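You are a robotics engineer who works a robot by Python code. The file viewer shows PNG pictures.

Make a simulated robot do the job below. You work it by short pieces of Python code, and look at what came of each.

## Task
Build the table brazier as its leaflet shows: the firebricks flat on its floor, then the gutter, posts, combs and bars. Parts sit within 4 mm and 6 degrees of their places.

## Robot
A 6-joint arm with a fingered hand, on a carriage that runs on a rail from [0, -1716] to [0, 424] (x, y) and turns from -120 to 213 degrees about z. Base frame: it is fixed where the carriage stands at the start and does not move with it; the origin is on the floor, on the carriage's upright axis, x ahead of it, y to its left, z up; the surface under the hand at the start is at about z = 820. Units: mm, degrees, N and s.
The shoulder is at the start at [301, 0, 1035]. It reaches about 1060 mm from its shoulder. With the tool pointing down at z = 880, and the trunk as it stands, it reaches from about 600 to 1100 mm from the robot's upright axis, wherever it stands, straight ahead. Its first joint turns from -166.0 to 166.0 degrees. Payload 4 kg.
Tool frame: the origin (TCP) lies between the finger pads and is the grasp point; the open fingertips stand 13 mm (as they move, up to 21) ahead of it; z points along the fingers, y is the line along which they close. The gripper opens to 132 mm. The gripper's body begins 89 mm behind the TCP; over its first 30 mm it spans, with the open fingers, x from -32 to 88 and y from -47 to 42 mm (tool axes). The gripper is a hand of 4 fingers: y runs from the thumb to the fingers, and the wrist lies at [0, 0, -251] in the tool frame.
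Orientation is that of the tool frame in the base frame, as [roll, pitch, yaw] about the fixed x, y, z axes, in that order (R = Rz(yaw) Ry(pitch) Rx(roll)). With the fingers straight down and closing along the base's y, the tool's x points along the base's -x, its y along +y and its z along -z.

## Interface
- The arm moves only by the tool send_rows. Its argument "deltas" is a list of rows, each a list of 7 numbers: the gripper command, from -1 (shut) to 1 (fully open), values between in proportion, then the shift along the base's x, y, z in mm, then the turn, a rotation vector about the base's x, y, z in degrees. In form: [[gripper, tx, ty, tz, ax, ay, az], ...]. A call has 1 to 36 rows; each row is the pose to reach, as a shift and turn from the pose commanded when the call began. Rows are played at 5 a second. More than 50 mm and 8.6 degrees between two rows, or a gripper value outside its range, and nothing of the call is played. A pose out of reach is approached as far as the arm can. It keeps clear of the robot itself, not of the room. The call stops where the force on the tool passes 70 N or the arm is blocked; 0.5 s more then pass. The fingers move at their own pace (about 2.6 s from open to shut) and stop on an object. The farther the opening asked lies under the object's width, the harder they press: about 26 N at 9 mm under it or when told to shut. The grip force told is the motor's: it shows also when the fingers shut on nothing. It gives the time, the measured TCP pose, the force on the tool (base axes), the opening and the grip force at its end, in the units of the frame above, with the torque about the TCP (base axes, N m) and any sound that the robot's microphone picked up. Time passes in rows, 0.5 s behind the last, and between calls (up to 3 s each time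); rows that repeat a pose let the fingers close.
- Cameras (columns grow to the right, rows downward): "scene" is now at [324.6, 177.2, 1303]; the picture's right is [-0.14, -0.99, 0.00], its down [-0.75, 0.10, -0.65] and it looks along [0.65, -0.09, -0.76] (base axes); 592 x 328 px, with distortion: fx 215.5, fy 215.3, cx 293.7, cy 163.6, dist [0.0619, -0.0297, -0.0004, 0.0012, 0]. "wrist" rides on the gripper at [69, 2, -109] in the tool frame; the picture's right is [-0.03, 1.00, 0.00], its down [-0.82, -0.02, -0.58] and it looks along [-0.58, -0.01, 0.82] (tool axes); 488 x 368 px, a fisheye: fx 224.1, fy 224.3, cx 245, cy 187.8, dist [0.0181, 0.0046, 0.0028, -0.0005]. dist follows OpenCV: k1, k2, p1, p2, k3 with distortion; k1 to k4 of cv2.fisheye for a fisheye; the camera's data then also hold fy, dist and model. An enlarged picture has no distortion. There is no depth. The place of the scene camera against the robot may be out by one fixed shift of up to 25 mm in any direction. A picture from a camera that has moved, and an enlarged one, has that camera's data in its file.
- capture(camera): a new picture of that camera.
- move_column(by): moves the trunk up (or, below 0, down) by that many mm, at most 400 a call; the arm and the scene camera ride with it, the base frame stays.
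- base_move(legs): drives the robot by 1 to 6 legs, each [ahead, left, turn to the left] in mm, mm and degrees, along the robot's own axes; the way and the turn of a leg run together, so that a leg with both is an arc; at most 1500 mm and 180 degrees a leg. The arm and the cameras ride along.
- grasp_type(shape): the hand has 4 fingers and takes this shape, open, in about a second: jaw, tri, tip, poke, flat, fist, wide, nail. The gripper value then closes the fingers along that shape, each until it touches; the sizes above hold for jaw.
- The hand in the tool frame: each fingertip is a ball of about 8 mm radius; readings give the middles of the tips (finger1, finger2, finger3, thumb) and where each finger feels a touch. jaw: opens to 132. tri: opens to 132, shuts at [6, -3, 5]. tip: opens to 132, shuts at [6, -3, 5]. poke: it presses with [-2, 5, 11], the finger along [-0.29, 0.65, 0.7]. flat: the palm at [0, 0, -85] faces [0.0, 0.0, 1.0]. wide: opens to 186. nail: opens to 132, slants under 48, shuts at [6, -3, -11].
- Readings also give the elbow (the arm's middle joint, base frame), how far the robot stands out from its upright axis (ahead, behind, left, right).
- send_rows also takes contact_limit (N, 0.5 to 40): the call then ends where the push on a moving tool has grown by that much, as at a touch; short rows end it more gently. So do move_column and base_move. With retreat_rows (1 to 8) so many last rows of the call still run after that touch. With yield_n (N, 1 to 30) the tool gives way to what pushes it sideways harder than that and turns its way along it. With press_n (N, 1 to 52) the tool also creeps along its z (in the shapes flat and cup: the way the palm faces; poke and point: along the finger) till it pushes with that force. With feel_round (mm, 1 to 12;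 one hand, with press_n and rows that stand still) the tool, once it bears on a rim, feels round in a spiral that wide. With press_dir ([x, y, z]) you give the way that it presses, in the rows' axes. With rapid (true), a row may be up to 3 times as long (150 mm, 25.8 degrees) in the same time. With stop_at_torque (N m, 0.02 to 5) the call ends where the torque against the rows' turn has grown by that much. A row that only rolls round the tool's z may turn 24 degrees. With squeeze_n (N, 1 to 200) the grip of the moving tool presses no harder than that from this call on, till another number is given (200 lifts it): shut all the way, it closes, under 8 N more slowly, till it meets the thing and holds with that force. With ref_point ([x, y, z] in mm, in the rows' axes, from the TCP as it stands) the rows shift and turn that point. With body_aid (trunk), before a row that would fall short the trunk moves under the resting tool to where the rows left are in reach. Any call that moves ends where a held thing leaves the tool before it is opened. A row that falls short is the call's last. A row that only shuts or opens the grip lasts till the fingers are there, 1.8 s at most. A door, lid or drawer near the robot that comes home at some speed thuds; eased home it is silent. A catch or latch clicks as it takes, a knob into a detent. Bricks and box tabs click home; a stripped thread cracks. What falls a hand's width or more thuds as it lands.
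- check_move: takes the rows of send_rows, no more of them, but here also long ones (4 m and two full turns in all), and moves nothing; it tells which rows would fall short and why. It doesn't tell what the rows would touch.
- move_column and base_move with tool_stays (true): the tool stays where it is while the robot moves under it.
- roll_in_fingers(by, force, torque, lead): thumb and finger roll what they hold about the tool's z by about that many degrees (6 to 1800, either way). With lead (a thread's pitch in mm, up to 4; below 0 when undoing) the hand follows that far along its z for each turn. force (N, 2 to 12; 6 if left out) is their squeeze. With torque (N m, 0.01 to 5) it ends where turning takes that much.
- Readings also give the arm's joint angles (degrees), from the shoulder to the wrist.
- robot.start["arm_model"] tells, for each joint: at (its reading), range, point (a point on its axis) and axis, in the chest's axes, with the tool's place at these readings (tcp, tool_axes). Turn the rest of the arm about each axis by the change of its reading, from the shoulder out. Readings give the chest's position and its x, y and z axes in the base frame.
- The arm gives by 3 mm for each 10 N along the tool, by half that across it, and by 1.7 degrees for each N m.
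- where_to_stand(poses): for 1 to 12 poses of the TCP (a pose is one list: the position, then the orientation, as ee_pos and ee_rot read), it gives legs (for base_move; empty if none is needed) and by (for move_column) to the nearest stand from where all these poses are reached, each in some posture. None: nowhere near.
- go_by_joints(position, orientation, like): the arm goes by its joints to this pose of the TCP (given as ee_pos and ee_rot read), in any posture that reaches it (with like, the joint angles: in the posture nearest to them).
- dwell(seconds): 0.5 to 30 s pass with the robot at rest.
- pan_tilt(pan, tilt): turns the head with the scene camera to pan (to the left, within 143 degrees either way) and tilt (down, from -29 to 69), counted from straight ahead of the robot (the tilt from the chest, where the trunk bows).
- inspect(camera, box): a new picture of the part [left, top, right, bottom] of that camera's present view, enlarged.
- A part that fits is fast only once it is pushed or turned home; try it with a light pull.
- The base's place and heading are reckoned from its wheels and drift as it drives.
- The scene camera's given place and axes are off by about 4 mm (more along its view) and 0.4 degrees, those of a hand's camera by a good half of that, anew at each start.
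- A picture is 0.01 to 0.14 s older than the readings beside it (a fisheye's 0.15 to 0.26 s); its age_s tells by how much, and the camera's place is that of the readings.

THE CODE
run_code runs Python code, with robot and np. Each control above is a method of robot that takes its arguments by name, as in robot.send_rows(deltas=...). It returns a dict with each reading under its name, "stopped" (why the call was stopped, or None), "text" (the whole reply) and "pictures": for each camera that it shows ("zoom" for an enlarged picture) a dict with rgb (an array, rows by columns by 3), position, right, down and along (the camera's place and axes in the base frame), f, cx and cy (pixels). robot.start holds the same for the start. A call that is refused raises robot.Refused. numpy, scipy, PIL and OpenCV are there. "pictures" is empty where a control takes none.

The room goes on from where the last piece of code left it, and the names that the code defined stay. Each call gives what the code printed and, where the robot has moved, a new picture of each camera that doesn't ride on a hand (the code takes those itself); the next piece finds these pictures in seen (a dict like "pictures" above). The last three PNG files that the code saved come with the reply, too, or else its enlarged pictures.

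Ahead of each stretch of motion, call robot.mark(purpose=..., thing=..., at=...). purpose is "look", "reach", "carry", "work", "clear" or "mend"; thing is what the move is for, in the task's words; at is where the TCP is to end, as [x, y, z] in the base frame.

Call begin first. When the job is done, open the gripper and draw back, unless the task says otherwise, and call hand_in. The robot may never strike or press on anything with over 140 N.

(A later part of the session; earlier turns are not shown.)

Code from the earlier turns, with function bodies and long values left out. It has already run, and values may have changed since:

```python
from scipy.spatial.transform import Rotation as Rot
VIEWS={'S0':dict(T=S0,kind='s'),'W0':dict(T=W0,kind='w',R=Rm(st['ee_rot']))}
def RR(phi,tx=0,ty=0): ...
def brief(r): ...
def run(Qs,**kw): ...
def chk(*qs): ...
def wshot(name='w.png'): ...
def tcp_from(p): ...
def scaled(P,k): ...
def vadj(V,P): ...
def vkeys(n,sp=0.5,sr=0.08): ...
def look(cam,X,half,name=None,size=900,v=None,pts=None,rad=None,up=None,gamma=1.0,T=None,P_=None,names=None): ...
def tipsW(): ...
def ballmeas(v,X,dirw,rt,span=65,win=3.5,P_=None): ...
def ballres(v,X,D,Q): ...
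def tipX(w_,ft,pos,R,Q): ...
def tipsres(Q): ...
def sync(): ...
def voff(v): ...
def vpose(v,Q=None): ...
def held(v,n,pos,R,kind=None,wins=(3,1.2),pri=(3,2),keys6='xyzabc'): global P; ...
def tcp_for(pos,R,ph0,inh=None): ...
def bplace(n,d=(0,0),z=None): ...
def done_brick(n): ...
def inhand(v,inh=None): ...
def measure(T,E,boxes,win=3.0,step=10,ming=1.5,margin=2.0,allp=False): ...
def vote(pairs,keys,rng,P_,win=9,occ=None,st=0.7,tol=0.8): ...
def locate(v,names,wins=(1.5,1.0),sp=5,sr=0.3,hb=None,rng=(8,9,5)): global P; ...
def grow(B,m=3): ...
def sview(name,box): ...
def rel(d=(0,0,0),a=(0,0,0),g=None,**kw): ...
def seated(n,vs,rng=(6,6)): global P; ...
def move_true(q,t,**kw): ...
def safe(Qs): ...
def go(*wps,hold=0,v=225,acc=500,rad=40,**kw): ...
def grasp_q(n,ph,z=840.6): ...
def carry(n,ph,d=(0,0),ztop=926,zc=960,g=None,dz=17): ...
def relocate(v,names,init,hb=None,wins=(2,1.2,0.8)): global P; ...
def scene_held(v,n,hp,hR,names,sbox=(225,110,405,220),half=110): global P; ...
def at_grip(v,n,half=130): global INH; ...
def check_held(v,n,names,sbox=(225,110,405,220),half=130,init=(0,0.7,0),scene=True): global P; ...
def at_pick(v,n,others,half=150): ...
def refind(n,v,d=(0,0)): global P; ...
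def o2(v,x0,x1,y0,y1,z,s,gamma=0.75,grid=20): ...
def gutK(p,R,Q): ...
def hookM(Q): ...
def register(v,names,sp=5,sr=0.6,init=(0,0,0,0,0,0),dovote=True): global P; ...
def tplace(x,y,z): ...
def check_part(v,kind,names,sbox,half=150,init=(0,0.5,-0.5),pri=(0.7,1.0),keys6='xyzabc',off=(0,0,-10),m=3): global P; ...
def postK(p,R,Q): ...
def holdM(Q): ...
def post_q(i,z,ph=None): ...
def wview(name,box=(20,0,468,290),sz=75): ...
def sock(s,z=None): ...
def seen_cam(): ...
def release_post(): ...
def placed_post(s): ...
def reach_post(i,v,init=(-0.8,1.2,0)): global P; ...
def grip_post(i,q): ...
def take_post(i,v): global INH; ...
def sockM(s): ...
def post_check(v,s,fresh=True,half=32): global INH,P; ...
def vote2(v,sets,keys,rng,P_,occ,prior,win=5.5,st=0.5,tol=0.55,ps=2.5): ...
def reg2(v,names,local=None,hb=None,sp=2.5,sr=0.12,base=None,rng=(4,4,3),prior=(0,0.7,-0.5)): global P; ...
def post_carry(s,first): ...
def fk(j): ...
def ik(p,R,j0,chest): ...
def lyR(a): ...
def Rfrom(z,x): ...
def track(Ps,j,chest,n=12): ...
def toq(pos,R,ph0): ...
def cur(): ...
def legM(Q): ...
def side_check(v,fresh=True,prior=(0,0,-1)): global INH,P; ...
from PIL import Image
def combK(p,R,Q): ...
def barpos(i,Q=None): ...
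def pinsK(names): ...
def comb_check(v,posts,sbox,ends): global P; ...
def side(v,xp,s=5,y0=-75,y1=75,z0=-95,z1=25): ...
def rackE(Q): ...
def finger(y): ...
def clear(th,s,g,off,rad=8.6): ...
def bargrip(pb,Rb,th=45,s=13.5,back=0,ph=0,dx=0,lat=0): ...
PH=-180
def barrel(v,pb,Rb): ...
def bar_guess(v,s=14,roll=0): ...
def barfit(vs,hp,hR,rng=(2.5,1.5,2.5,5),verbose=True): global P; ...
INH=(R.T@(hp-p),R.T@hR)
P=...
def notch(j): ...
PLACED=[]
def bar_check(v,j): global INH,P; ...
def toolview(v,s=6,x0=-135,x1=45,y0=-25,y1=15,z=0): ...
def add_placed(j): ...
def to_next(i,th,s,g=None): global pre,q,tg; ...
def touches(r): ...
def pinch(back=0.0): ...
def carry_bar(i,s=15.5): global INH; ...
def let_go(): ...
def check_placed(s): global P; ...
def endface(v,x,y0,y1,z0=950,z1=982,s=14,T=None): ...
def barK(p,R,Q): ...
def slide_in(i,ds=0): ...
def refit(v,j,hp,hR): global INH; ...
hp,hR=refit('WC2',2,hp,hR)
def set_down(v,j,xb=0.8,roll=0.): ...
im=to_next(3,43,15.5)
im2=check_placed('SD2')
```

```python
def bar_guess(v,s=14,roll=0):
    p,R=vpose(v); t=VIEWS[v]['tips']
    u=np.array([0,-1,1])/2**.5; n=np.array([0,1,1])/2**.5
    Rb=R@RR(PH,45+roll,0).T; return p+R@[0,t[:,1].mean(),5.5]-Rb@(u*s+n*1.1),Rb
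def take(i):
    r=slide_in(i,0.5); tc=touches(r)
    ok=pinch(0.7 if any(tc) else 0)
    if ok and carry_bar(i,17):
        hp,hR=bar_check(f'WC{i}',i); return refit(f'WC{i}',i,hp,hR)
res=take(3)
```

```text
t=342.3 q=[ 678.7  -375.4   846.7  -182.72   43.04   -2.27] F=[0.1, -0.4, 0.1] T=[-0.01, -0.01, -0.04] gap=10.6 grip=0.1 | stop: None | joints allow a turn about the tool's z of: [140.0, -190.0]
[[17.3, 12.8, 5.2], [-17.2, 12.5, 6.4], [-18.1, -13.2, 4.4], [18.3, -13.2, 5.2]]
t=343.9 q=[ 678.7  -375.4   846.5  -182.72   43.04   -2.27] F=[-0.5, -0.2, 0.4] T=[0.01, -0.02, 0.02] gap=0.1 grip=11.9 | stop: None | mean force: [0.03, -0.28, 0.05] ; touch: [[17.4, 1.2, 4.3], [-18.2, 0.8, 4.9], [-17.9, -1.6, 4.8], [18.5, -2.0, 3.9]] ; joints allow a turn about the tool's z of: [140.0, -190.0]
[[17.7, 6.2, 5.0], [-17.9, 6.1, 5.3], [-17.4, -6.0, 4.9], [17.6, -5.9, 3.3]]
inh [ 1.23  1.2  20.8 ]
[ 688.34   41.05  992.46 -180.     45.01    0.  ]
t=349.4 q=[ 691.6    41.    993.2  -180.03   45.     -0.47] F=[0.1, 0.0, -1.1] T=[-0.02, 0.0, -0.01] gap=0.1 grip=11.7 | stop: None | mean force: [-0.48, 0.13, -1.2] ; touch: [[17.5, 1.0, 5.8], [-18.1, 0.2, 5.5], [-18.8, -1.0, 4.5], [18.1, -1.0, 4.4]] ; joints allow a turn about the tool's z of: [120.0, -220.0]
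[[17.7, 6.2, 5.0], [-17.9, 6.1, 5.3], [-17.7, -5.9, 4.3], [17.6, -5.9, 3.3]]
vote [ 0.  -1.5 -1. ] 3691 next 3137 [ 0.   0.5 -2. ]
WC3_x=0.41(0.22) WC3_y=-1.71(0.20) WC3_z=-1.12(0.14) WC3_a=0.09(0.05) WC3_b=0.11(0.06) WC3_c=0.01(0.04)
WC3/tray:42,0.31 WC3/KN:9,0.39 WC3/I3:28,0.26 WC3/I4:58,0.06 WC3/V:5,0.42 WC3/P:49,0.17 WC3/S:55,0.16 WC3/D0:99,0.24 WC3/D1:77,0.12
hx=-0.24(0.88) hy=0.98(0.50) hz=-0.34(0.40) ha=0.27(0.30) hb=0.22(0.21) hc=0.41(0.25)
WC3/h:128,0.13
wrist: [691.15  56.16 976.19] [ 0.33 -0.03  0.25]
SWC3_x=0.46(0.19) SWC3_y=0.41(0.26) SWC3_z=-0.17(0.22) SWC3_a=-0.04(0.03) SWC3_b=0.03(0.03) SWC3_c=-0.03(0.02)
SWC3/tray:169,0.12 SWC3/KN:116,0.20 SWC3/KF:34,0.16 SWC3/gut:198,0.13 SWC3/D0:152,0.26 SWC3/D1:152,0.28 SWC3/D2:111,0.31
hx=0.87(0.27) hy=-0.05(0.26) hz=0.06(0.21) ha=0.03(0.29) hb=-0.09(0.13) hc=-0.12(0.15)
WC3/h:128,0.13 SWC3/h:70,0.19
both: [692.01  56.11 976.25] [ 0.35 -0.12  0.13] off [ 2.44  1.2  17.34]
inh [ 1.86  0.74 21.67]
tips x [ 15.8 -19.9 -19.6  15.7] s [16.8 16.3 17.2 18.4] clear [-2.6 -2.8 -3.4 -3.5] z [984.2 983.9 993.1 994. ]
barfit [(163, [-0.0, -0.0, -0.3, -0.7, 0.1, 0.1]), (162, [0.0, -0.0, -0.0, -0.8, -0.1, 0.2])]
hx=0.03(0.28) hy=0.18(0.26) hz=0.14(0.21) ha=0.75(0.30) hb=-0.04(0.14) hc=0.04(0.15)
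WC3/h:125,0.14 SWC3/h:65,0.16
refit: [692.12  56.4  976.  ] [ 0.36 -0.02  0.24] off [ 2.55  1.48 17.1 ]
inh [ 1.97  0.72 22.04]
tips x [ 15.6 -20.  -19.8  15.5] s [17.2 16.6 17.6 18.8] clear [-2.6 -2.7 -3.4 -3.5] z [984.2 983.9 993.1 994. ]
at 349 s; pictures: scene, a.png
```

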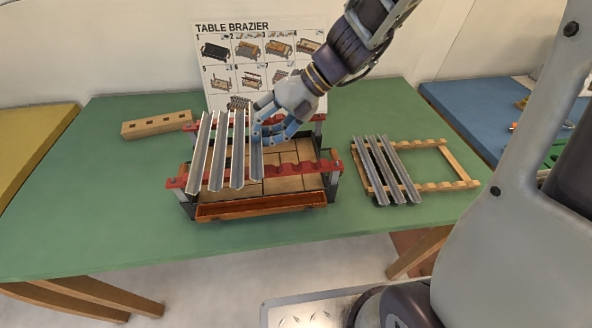

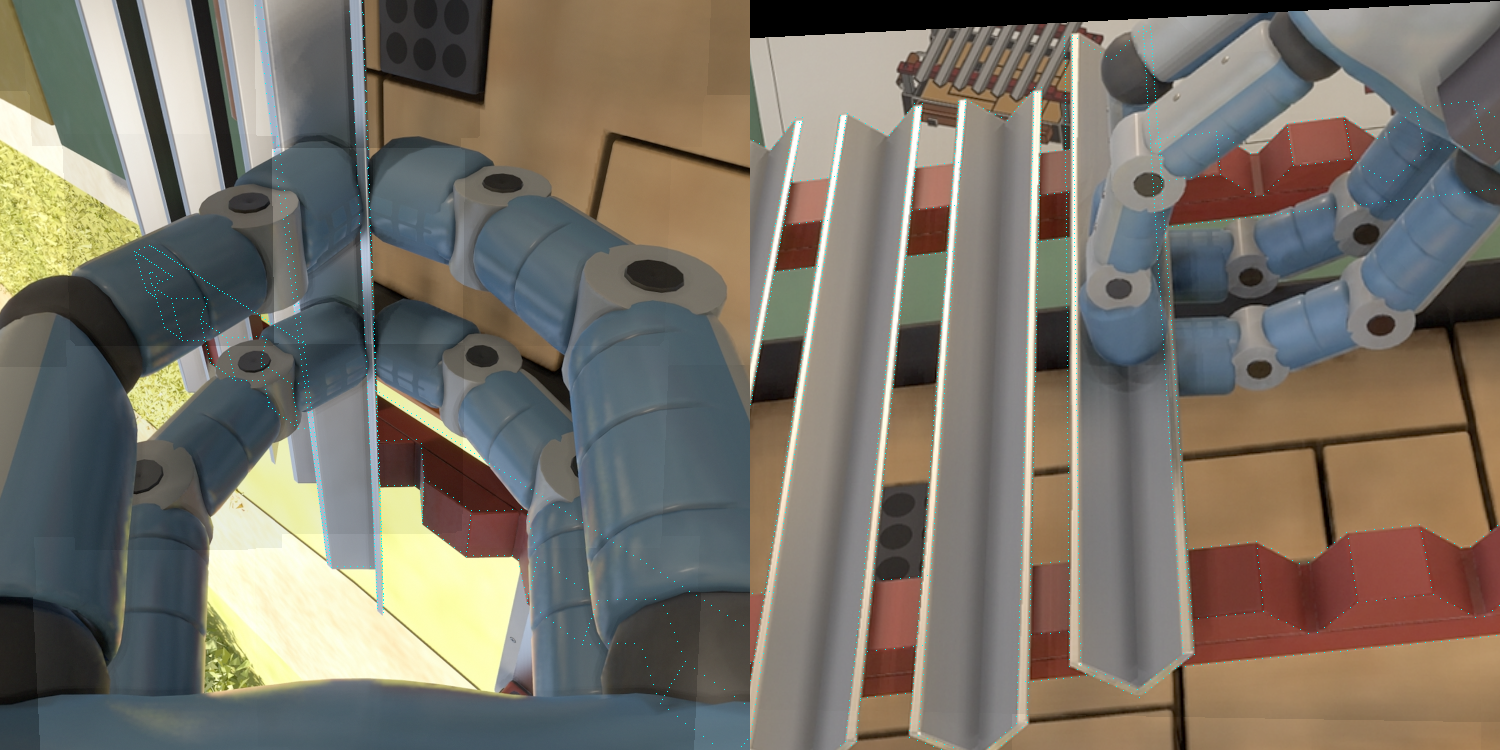

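```python
r=set_down('WC3',3,0.5,0)
look('scene',[590,70,962],55,'a.png',v='SWC3',size=700,gamma=0.7,up=(0,0,1))
if r['ee_pos'][2]<978: r=let_go()
```

```text
[-2.11 -1.07 -9.   -0.24 -0.35 -0.17]
t=351.0 q=[ 689.3    40.8   975.   -180.12   44.5    -0.31] F=[0.0, 1.3, 0.5] T=[0.03, 0.01, 0.01] gap=1.3 grip=12.0 | stop: stopped in row 3: the force on the tool changed by as much as was asked; the commanded pose now lies on the row's line, as far along as the tool got | touch: [[18.1, 0.8, 4.3], [-18.0, 1.1, 4.9], [-17.6, -1.0, 4.1], [17.9, -0.5, 3.9]] ; joints allow a turn about the tool's z of: [120.0, -210.0] ; stopped in row 3: the force on the tool changed by as much as was asked; the commanded pose now lies on the row's line, as far along as the tool got
t=352.4 q=[ 689.2    40.6   975.   -180.12   44.5    -0.31] F=[-0.4, -0.7, -0.4] T=[0.01, -0.01, 0.01] gap=10.5 grip=0.0 | stop: None | mean force: [0.01, 0.07, 0.24] ; joints allow a turn about the tool's z of: [120.0, -210.0]
[[18.7, 13.3, 4.5], [-17.6, 12.9, 5.1], [-17.7, -13.2, 5.3], [18.1, -13.0, 5.2]]
at 352 s; pictures: scene, a.png
```

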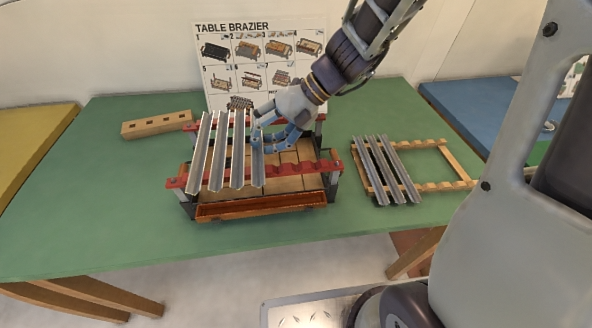

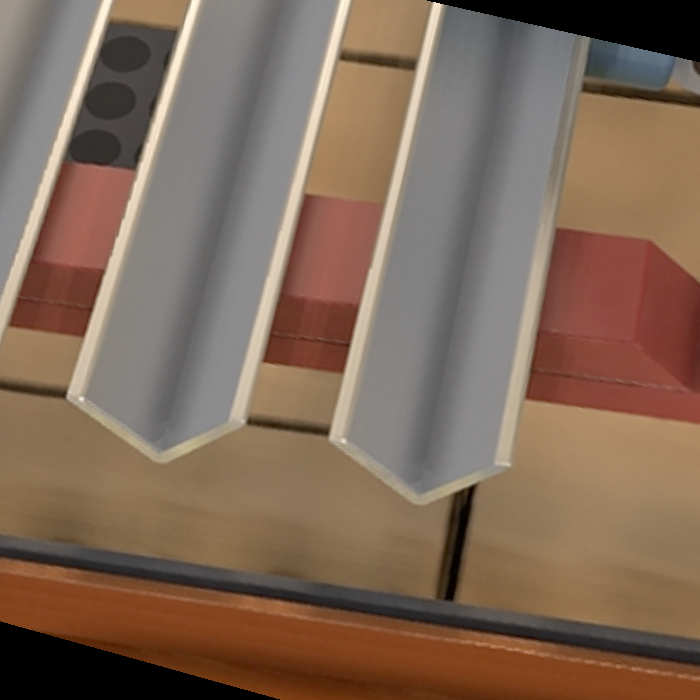

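```python
add_placed(3)
im=to_next(4,43,15.2); im2=check_placed('SD3'); Image.fromarray(np.hstack([np.array(im),np.array(im2)])).save('a.png')
```

```text
t=355.9 q=[ 678.4  -349.8   859.9  -183.04   43.15   -2.18] F=[-0.4, -0.3, -0.9] T=[0.01, -0.01, -0.01] gap=10.6 grip=0.1 | stop: None | mean force: [-0.24, -0.11, -0.13] ; joints allow a turn about the tool's z of: [140.0, -190.0]
[[18.7, 13.3, 4.5], [-18.7, 13.3, 5.8], [-17.7, -13.2, 5.3], [18.1, -13.0, 5.2]]
vote [1.5 0.  0.5] 3899 next 3374 [-1.  0.  1.]
WP4_x=1.88(0.16) WP4_y=0.15(0.16) WP4_z=0.66(0.13) WP4_a=-0.04(0.05) WP4_b=0.07(0.04) WP4_c=0.02(0.05)
WP4/B4:105,0.08 WP4/B5:87,0.11 WP4/B6:96,0.12 WP4/rack:93,0.12
[ 677.29 -350.35  860.49 -183.09   43.01   -2.1 ] [-1.79  0.32 -0.37 -0.09  0.07  0.15]
tips x [ 16.9 -20.5 -19.5  16.3] s [35.2 34.  33.6 33.6] clear [5.1 5.  3.3 3. ] z [848.1 847.2 865.7 865.5]
SD3_x=0.41(0.16) SD3_y=0.33(0.34) SD3_z=-0.11(0.24) SD3_a=-0.04(0.03) SD3_b=0.04(0.03) SD3_c=-0.01(0.02)
SD3/tray:215,0.11 SD3/KN:124,0.22 SD3/KF:122,0.19 SD3/gut:199,0.15
D0 [ 0.5 -0.7 -0.3] yaw -0.3 roll -1.5
D1 [ 0.5 -0.7 -0.3] yaw -0.3 roll -2.0
D2 [ 0.8 -0.6 -0.3] yaw -0.3 roll -2.9
D3 [-0.2 -1.2 -0.3] yaw -0.2 roll -5.0
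at 356 s; pictures: scene, a.png
```

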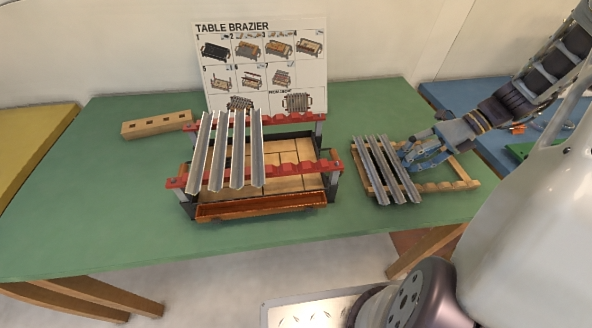

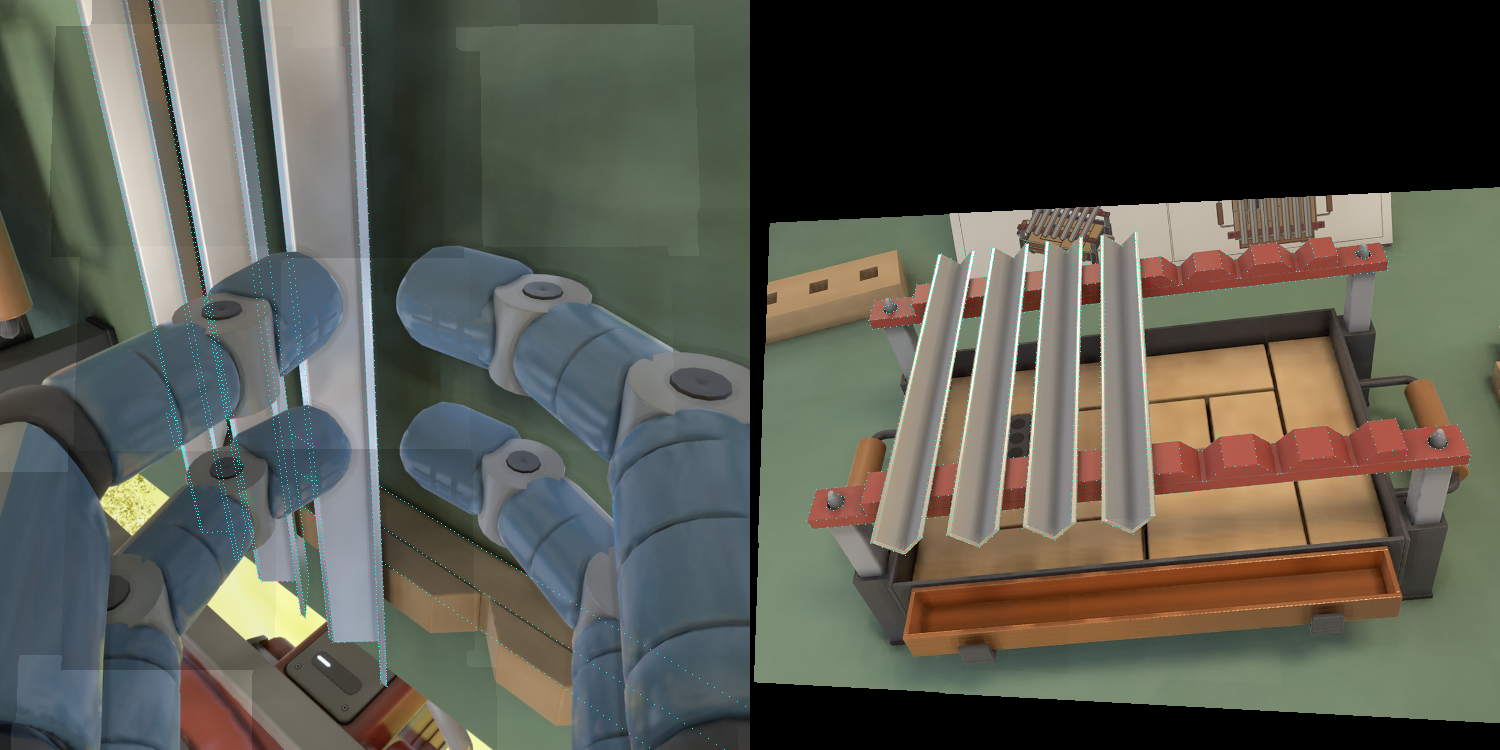

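```python
Image.fromarray(np.vstack([endface('SD3',564.9,32,118),endface('SD3',814.9,32,118)])).save('b.png')
res=take(4)
```

```text
t=357.0 q=[ 680.5  -336.9   847.   -183.08   43.25   -2.11] F=[-0.3, -0.7, 0.8] T=[0.0, 0.01, 0.01] gap=10.6 grip=0.0 | stop: None | joints allow a turn about the tool's z of: [140.0, -190.0]
[[18.7, 13.3, 4.5], [-18.7, 13.3, 5.8], [-17.7, -13.2, 5.3], [18.1, -13.0, 5.2]]
t=358.4 q=[ 680.5  -336.8   847.1  -182.94   43.15   -2.11] F=[0.2, 1.1, 0.2] T=[0.05, -0.03, -0.01] gap=0.0 grip=11.6 | stop: None | mean force: [-0.14, 0.35, 0.14] ; touch: [[18.4, 0.9, 4.2], [-17.6, 1.4, 5.1], [-18.0, -1.0, 4.8], [18.5, -0.9, 4.4]] ; joints allow a turn about the tool's z of: [140.0, -190.0]
[[18.1, 6.1, 3.7], [-17.5, 5.9, 5.4], [-17.7, -5.9, 4.8], [17.8, -6.4, 4.9]]
inh [-2.22  1.02 20.8 ]
[ 691.79    0.93  992.33 -180.     45.01   -0.  ]
t=363.3 q=[ 691.8     0.4   991.2  -180.42   44.9    -0.55] F=[0.4, 0.2, -1.1] T=[-0.02, 0.04, -0.02] gap=0.0 grip=11.6 | stop: None | mean force: [0.08, -0.08, -0.91] ; touch: [[18.4, 1.2, 5.0], [-18.5, 0.6, 4.6], [-18.4, -1.0, 4.6], [17.7, -1.1, 4.9]] ; joints allow a turn about the tool's z of: [120.0, -210.0]
[[18.1, 6.1, 3.7], [-17.5, 5.9, 5.4], [-17.7, -5.9, 4.8], [17.8, -6.4, 4.9]]
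vote [0. 0. 0.] 5123 next 4370 [2.5 0.  0. ]
WC4_x=0.06(0.24) WC4_y=-0.35(0.15) WC4_z=-0.13(0.14) WC4_a=0.14(0.04) WC4_b=0.03(0.05) WC4_c=0.03(0.05)
WC4/tray:40,0.18 WC4/KN:9,0.43 WC4/I3:25,0.25 WC4/I4:34,0.11 WC4/P:52,0.28 WC4/S:35,0.22 WC4/D0:91,0.20 WC4/D1:97,0.12 WC4/D2:69,0.19 WC4/D3:29,0.38
hx=0.05(1.00) hy=1.64(0.57) hz=-1.64(0.47) ha=-0.06(0.31) hb=0.03(0.29) hc=0.04(0.33)
WC4/h:127,0.09
wrist: [689.11  15.75 974.28] [-0.24  0.   -0.44]
SWC4_x=0.36(0.19) SWC4_y=0.40(0.25) SWC4_z=-0.21(0.22) SWC4_a=-0.04(0.03) SWC4_b=0.02(0.03) SWC4_c=-0.01(0.02)
SWC4/tray:152,0.13 SWC4/KN:103,0.20 SWC4/KF:40,0.19 SWC4/gut:199,0.13 SWC4/D0:152,0.25 SWC4/D1:152,0.28 SWC4/D2:152,0.30 SWC4/D3:113,0.29
hx=0.62(0.36) hy=0.20(0.16) hz=-0.19(0.13) ha=0.05(0.28) hb=-0.32(0.09) hc=-0.35(0.09)
WC4/h:130,0.14 SWC4/h:70,0.26
both: [689.73  15.94 974.09] [-0.18 -0.31 -0.78] off [ 0.15  1.02 15.19]
inh [-1.56  1.01 23.4 ]
tips x [ 19.8 -15.8 -16.   19.5] s [19.6 18.1 18.7 18.4] clear [-2.9 -3.1 -3.3 -2.8] z [984.5 983.4 992.1 992.4]
barfit [(171, [0.0, -0.0, -0.0, -0.4, 0.3, 1.8]), (171, [-0.0, -0.0, 0.4, -0.4, 0.1, 1.7])]
hx=0.12(0.25) hy=-0.00(0.15) hz=0.12(0.13) ha=0.37(0.29) hb=-0.16(0.08) hc=-0.15(0.08)
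WC4/h:127,0.11 SWC4/h:77,0.28
refit: [691.57  15.87 974.13] [-0.23 -0.26 -0.76] off [ 2.    0.96 15.23]
inh [ 0.28  1.01 23.34]
tips x [ 17.9 -17.7 -17.9  17.6] s [19.5 18.  18.7 18.3] clear [-2.9 -3.1 -3.3 -2.8] z [984.5 983.4 992.1 992.4]
at 363 s; pictures: scene, b.png, a.png
```

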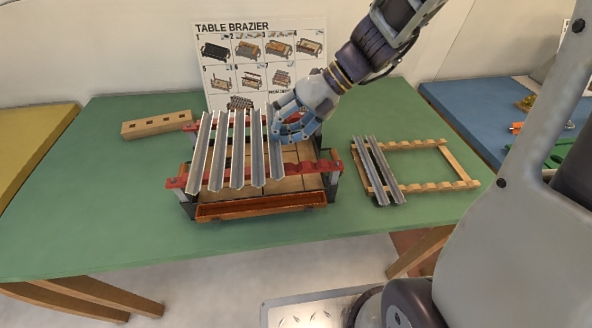

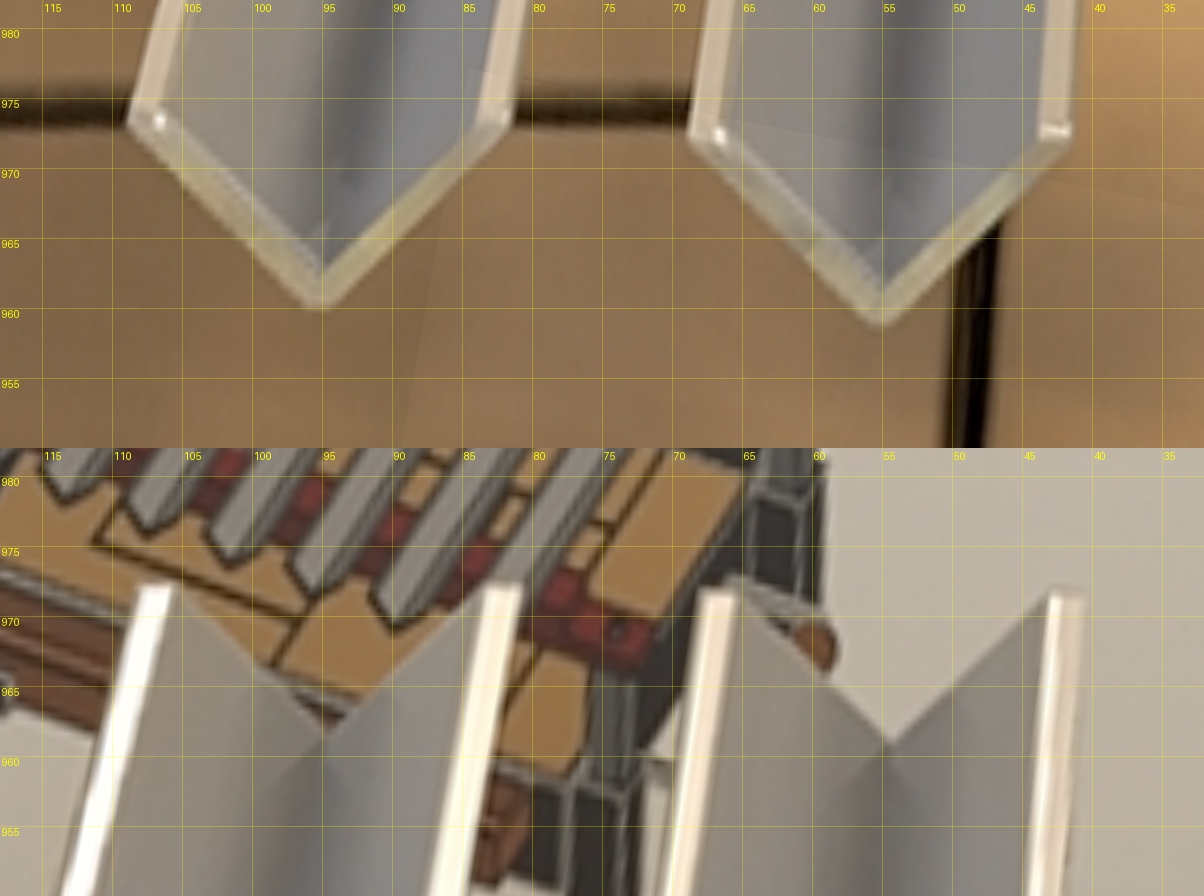

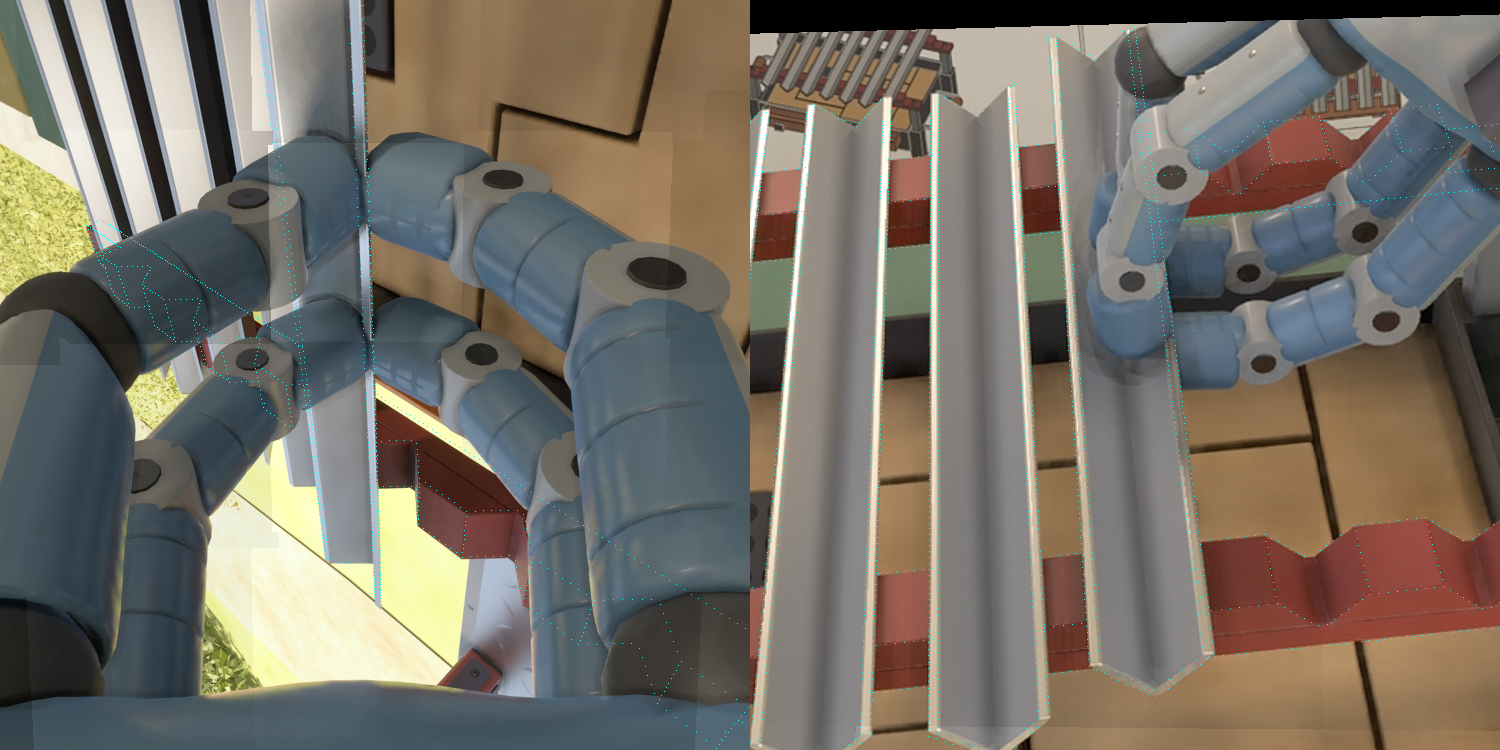

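```python
r=set_down('WC4',4,0.9,0)
look('scene',[590,30,962],55,'a.png',v='SWC4',size=700,gamma=0.7,up=(0,0,1))
if r['ee_pos'][2]<978: r=let_go()
```

```text
[-0.81 -0.73 -7.3   0.65  0.24  0.79]
t=364.9 q=[ 692.2    -0.3   976.4  -179.37   45.4     0.16] F=[0.8, -0.6, -0.8] T=[0.0, 0.02, -0.01] gap=0.0 grip=11.8 | stop: stopped in row 3: the force on the tool changed by as much as was asked; the commanded pose now lies on the row's line, as far along as the tool got | touch: [[18.6, 1.0, 4.5], [-18.1, 0.8, 5.2], [-18.6, -0.9, 5.0], [17.6, -1.6, 5.1]] ; joints allow a turn about the tool's z of: [130.0, -210.0] ; stopped in row 3: the force on the tool changed by as much as was asked; the commanded pose now lies on the row's line, as far along as the tool got
t=366.3 q=[ 692.2    -0.3   976.7  -179.37   45.4     0.16] F=[-0.2, 0.6, -0.7] T=[0.03, 0.02, -0.03] gap=10.7 grip=0.1 | stop: None | mean force: [-0.16, -0.4, -0.24] ; joints allow a turn about the tool's z of: [130.0, -210.0]
[[18.2, 12.3, 4.9], [-18.2, 13.5, 4.0], [-17.8, -13.4, 5.1], [18.1, -13.9, 4.7]]
at 366 s; pictures: scene, a.png
```

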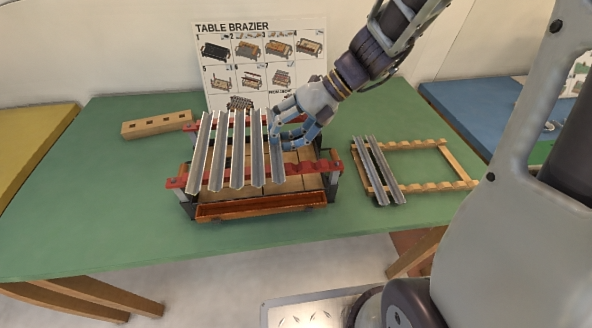

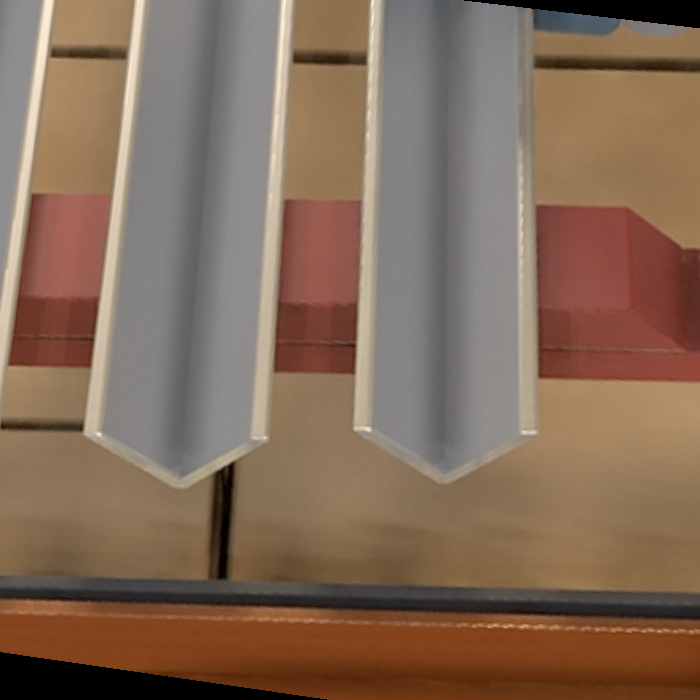

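```python
sview('SD4a',(190,150,330,204)); vkeys('SD4a')
for a in 'xyzabc': P['SD4a_'+a]=P['SD3_'+a]
Image.fromarray(o2('SD4a',555,600,-10,195,973,6,grid=5)).save('a.png')
```

```text
at 366 s; pictures: a.png
```

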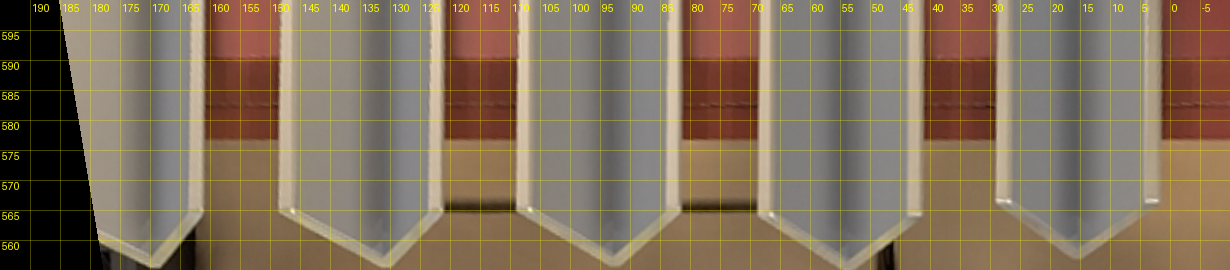

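```python
add_placed(4)
im=to_next(5,43,14.6); im2=check_placed('SD4'); Image.fromarray(np.hstack([np.array(im),np.array(im2)])).save('a.png')
```

```text
t=369.4 q=[ 682.8  -312.1   860.8  -183.22   42.65   -2.07] F=[0.1, 0.4, -0.5] T=[-0.02, -0.03, 0.0] gap=10.3 grip=0.1 | stop: None | mean force: [0.15, -0.04, -0.41] ; joints allow a turn about the tool's z of: [140.0, -190.0]
[[18.3, 13.1, 5.5], [-18.2, 13.5, 4.0], [-17.8, -13.4, 5.1], [17.5, -13.5, 5.9]]
vote [-0.5 -1.   0. ] 2751 next 2337 [-0.5  1.  -1.5]
WP5_x=-0.19(0.16) WP5_y=-0.78(0.22) WP5_z=-0.08(0.15) WP5_a=-0.04(0.06) WP5_b=0.15(0.05) WP5_c=-0.05(0.05)
WP5/B5:140,0.07 WP5/B6:87,0.14 WP5/rack:86,0.15
[ 681.97 -312.4   859.52 -183.24   42.64   -1.94] [ 0.78 -2.11 -0.92 -0.24 -0.31  0.31]
tips x [ 19.1 -17.4 -16.9  18.4] s [34.9 36.6 34.4 33.4] clear [7.  7.1 1.6 1.4] z [846.5 847.6 865.  864.2]
SD4_x=0.44(0.17) SD4_y=0.37(0.36) SD4_z=0.02(0.25) SD4_a=-0.05(0.03) SD4_b=0.05(0.03) SD4_c=-0.01(0.02)
SD4/tray:203,0.11 SD4/KN:109,0.20 SD4/KF:107,0.19 SD4/gut:199,0.14
D0 [ 0.5 -0.7 -0.3] yaw -0.3 roll -1.5
D1 [ 0.5 -0.7 -0.3] yaw -0.3 roll -1.9
D2 [ 0.8 -0.5 -0.3] yaw -0.3 roll -2.9
D3 [-0.2 -1.1 -0.3] yaw -0.2 roll -4.6
D4 [ 1.8  1.5 -0.3] yaw -0.2 roll 5.0
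at 369 s; pictures: scene, a.png
```

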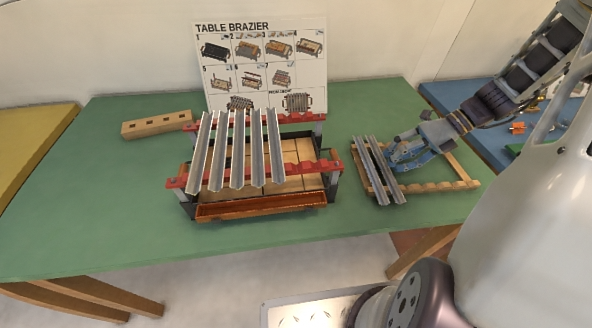

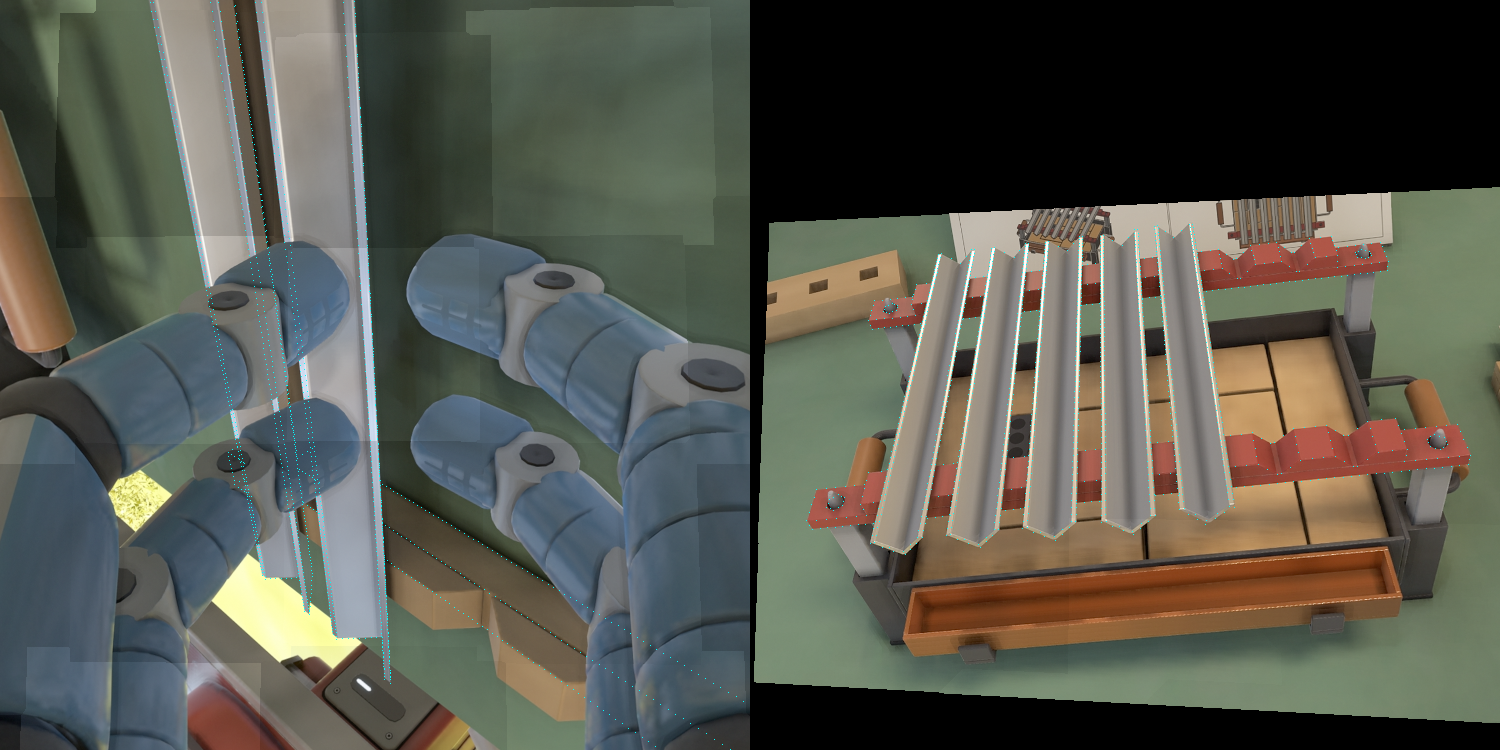

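```python
res=take(5)
```

```text
t=370.6 q=[ 680.7  -295.5   846.5  -182.92   43.23   -2.43] F=[0.4, 0.0, 0.0] T=[0.01, 0.0, 0.01] gap=10.3 grip=0.0 | stop: None | joints allow a turn about the tool's z of: [150.0, -190.0]
[[18.3, 13.1, 5.5], [-18.2, 13.5, 4.0], [-17.8, -13.4, 5.1], [17.5, -13.5, 5.9]]
t=372.0 q=[ 680.8  -295.6   846.5  -182.88   43.13   -2.5 ] F=[0.0, 0.7, -0.3] T=[0.0, -0.03, 0.01] gap=0.2 grip=11.4 | stop: None | mean force: [-0.06, 0.01, 0.27] ; touch: [[18.7, 1.6, 5.2], [-17.9, 1.0, 5.3], [-16.9, -0.9, 4.6], [18.9, -1.1, 6.0]] ; joints allow a turn about the tool's z of: [150.0, -190.0]
[[18.3, 6.9, 5.4], [-17.7, 7.3, 5.1], [-17.8, -5.6, 5.0], [18.5, -6.1, 5.1]]
inh [ 3.01  1.72 20.8 ]
[ 686.56  -38.57  992.83 -180.     45.     -0.  ]
t=376.3 q=[ 688.2   -39.7   994.9  -180.26   44.8    -0.31] F=[0.7, 0.4, -1.6] T=[-0.02, -0.01, -0.02] gap=0.2 grip=12.2 | stop: None | mean force: [0.43, 0.26, -1.32] ; touch: [[17.3, 1.1, 5.4], [-17.9, 1.2, 5.4], [-18.0, -0.5, 5.6], [17.9, -0.6, 4.8]] ; joints allow a turn about the tool's z of: [120.0, -210.0]
[[18.3, 6.9, 5.4], [-17.7, 7.3, 5.1], [-17.8, -5.6, 5.0], [18.5, -6.1, 5.1]]
vote [-1.  -0.5 -0.5] 5037 next 4691 [ 1.5 -0.5 -0.5]
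WC5_x=-0.82(0.28) WC5_y=-0.46(0.12) WC5_z=0.04(0.14) WC5_a=-0.03(0.03) WC5_b=0.15(0.04) WC5_c=0.06(0.06)
WC5/tray:66,0.17 WC5/KN:9,0.42 WC5/I3:15,0.24 WC5/I4:13,0.42 WC5/P:35,0.24 WC5/S:22,0.32 WC5/D0:102,0.19 WC5/D1:92,0.13 WC5/D2:99,0.23 WC5/D3:66,0.45 WC5/D4:22,0.50
hx=0.03(1.00) hy=0.72(0.50) hz=0.22(0.43) ha=0.45(0.27) hb=0.54(0.29) hc=0.30(0.33)
WC5/h:146,0.10
wrist: [690.01 -25.84 978.52] [0.11 0.55 0.11]
SWC5_x=0.36(0.19) SWC5_y=0.39(0.25) SWC5_z=-0.30(0.21) SWC5_a=-0.04(0.03) SWC5_b=0.02(0.03) SWC5_c=-0.02(0.02)
SWC5/tray:143,0.14 SWC5/KN:86,0.18 SWC5/KF:45,0.18 SWC5/gut:199,0.13 SWC5/D0:152,0.26 SWC5/D1:152,0.28 SWC5/D2:152,0.29 SWC5/D3:151,0.25 SWC5/D4:117,0.27
hx=-0.95(0.33) hy=0.29(0.15) hz=-0.23(0.12) ha=0.12(0.26) hb=-0.20(0.09) hc=-0.24(0.08)
WC5/h:146,0.08 SWC5/h:54,0.22
both: [689.07 -25.55 978.29] [ 0.23  0.34 -0.14] off [-0.51 -0.47 19.38]
inh [ 2.09  1.02 21.5 ]
tips x [ 16.2 -19.9 -20.   16.3] s [16.2 16.4 16.3 16.4] clear [-2.3 -1.8 -3.5 -2.8] z [985.6 985.5 994.7 995. ]
barfit [(189, [-0.1, -0.0, 2.1, -0.7, 0.5, -0.1]), (188, [-0.1, -0.0, 1.9, -0.6, 0.6, -0.1])]
hx=0.09(0.24) hy=-0.05(0.12) hz=0.16(0.10) ha=0.33(0.26) hb=-0.15(0.07) hc=-0.08(0.06)
WC5/h:146,0.10 SWC5/h:73,0.14
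refit: [688.88 -27.24 979.73] [-0.17  0.58  0.13] off [-0.69 -2.16 20.82]
inh [ 1.91  1.2  19.29]
tips x [ 16.3 -19.8 -19.9  16.4] s [14.1 14.  14.1 14.3] clear [-2.4 -1.9 -3.4 -2.8] z [985.6 985.5 994.7 995. ]
at 376 s; pictures: scene, a.png
```

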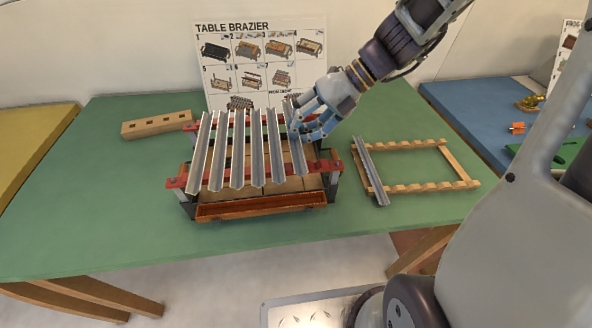

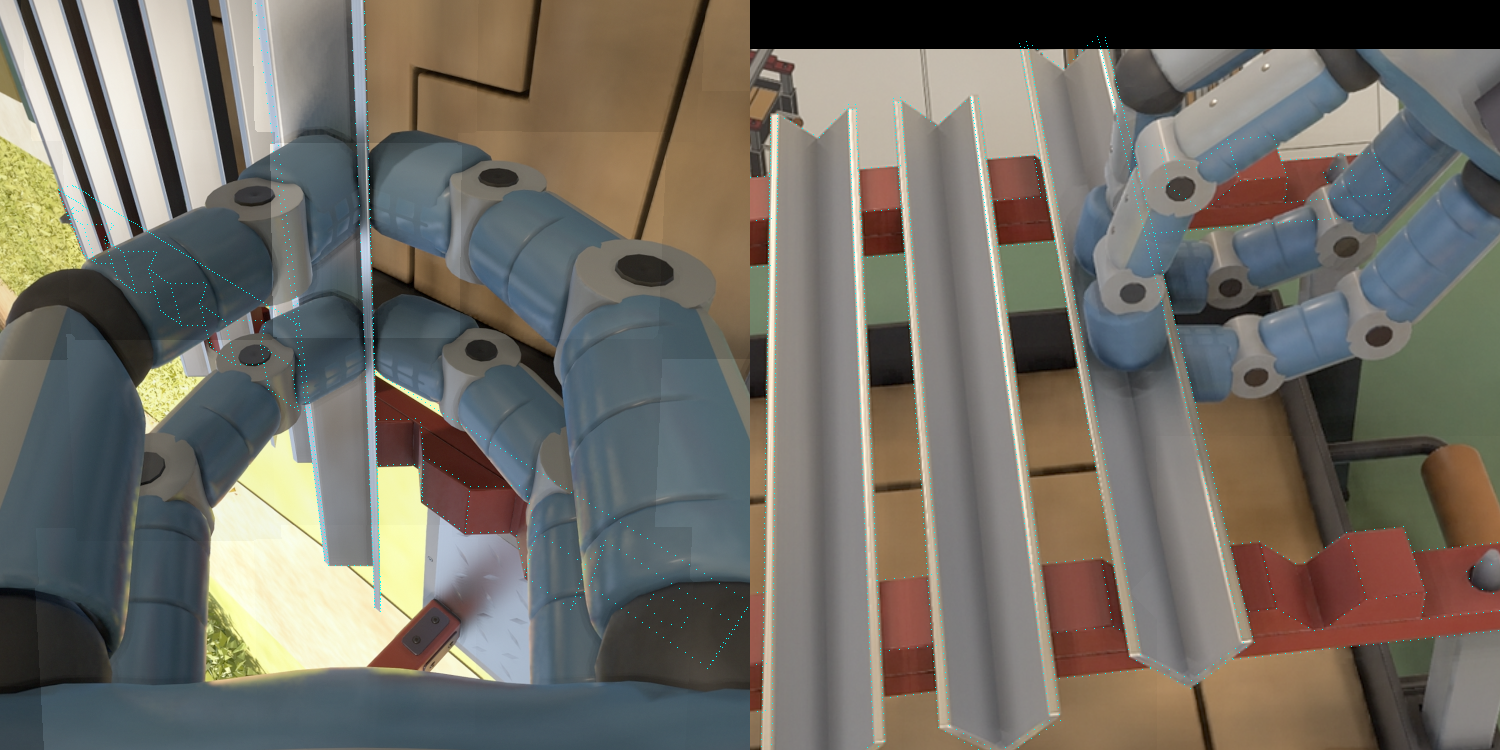

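```python
r=set_down('WC5',5,0.2,0)
look('scene',[590,-10,962],55,'a.png',v='SWC5',size=700,gamma=0.7,up=(0,0,1))
if r['ee_pos'][2]<977: r=let_go()
```

```text
[  0.71   2.43 -12.89   0.11   0.17  -0.56]
t=378.0 q=[ 687.9   -37.3   974.2  -180.01   45.3    -0.78] F=[0.3, 0.1, -0.7] T=[-0.05, 0.0, -0.03] gap=0.2 grip=12.4 | stop: stopped in row 4: the force on the tool changed by as much as was asked; the commanded pose now lies on the row's line, as far along as the tool got | touch: [[18.0, 1.3, 4.8], [-18.1, 1.2, 3.7], [-17.6, -1.0, 5.1], [17.6, -1.8, 5.3]] ; joints allow a turn about the tool's z of: [130.0, -210.0] ; stopped in row 4: the force on the tool changed by as much as was asked; the commanded pose now lies on the row's line, as far along as the tool got
t=379.7 q=[ 688.5   -35.3   974.6  -179.91   45.3    -0.71] F=[-0.2, -1.0, 0.9] T=[0.03, 0.03, 0.01] gap=10.8 grip=0.0 | stop: None | mean force: [-0.18, -1.05, 0.31] ; touch: [-, -, [-21.5, -12.0, 13.9], -] ; joints allow a turn about the tool's z of: [130.0, -210.0]
[[18.0, 13.3, 5.0], [-17.4, 13.1, 5.4], [-18.2, -13.0, 4.4], [18.4, -12.9, 4.4]]
at 380 s; pictures: scene, a.png
```

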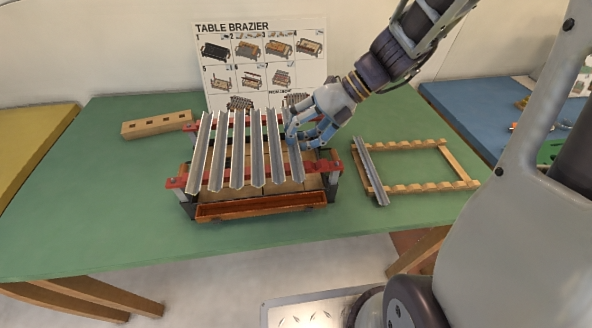

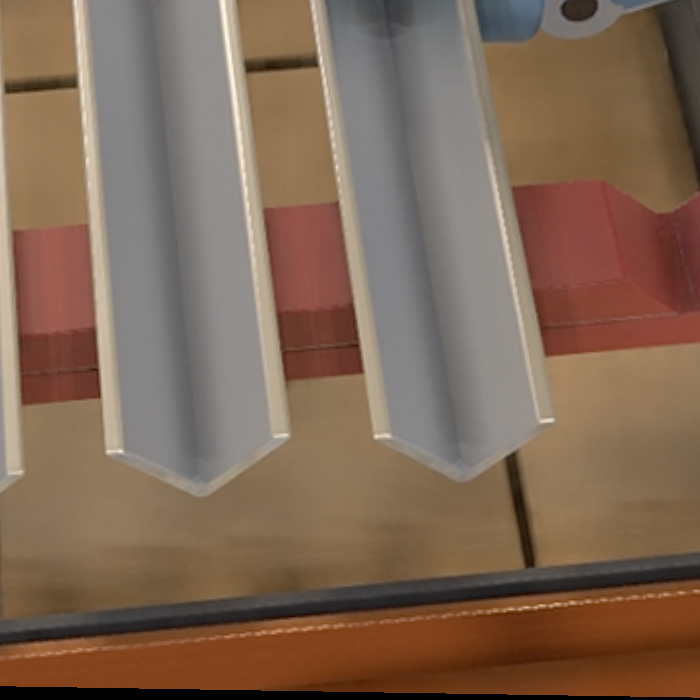

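```python
add_placed(5)
im=to_next(6,43,15.2); im2=check_placed('SD5'); Image.fromarray(np.hstack([np.array(im),np.array(im2)])).save('a.png')
```

```text
t=382.5 q=[ 684.1  -274.    859.6  -182.7    42.95   -2.03] F=[1.0, 0.2, -0.1] T=[0.03, 0.0, 0.0] gap=10.9 grip=0.1 | stop: None | mean force: [0.22, -0.22, 0.03] ; joints allow a turn about the tool's z of: [140.0, -190.0]
[[18.0, 13.3, 5.0], [-17.4, 13.1, 5.4], [-18.2, -13.0, 4.4], [18.4, -12.9, 4.4]]
vote [ 0.5 -1.   0. ] 1989 next 1685 [ 0.5  1.  -2. ]
WP6_x=0.56(0.19) WP6_y=-0.73(0.32) WP6_z=-0.29(0.22) WP6_a=-0.02(0.08) WP6_b=0.09(0.06) WP6_c=-0.08(0.06)
WP6/B6:139,0.06 WP6/rack:92,0.16
[ 684.32 -274.05  860.59 -182.71   42.8    -1.86] [ 1.06 -3.27 -0.27  0.29 -0.14  0.39]
tips x [ 19.2 -16.2 -17.   19.6] s [37.2 37.  37.  36.8] clear [7.4 7.3 0.7 0.7] z [847.8 847.8 866.3 866.1]
SD5_x=0.38(0.17) SD5_y=0.39(0.39) SD5_z=-0.04(0.25) SD5_a=-0.06(0.03) SD5_b=0.04(0.03) SD5_c=-0.02(0.03)
SD5/tray:195,0.13 SD5/KN:94,0.20 SD5/KF:92,0.21 SD5/gut:199,0.14
D0 [ 0.7 -0.6 -0.3] yaw -0.2 roll -1.5
D1 [ 0.5 -0.6 -0.3] yaw -0.2 roll -1.9
D2 [ 0.9 -0.4 -0.3] yaw -0.2 roll -2.8
D3 [-0.  -1.1 -0.3] yaw -0.1 roll -4.7
D4 [ 2.3 -1.4 -0.3] yaw -0.1 roll -7.7
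D5 [ 0.2  1.5 -0.3] yaw -0.1 roll 4.7
at 383 s; pictures: scene, a.png
```

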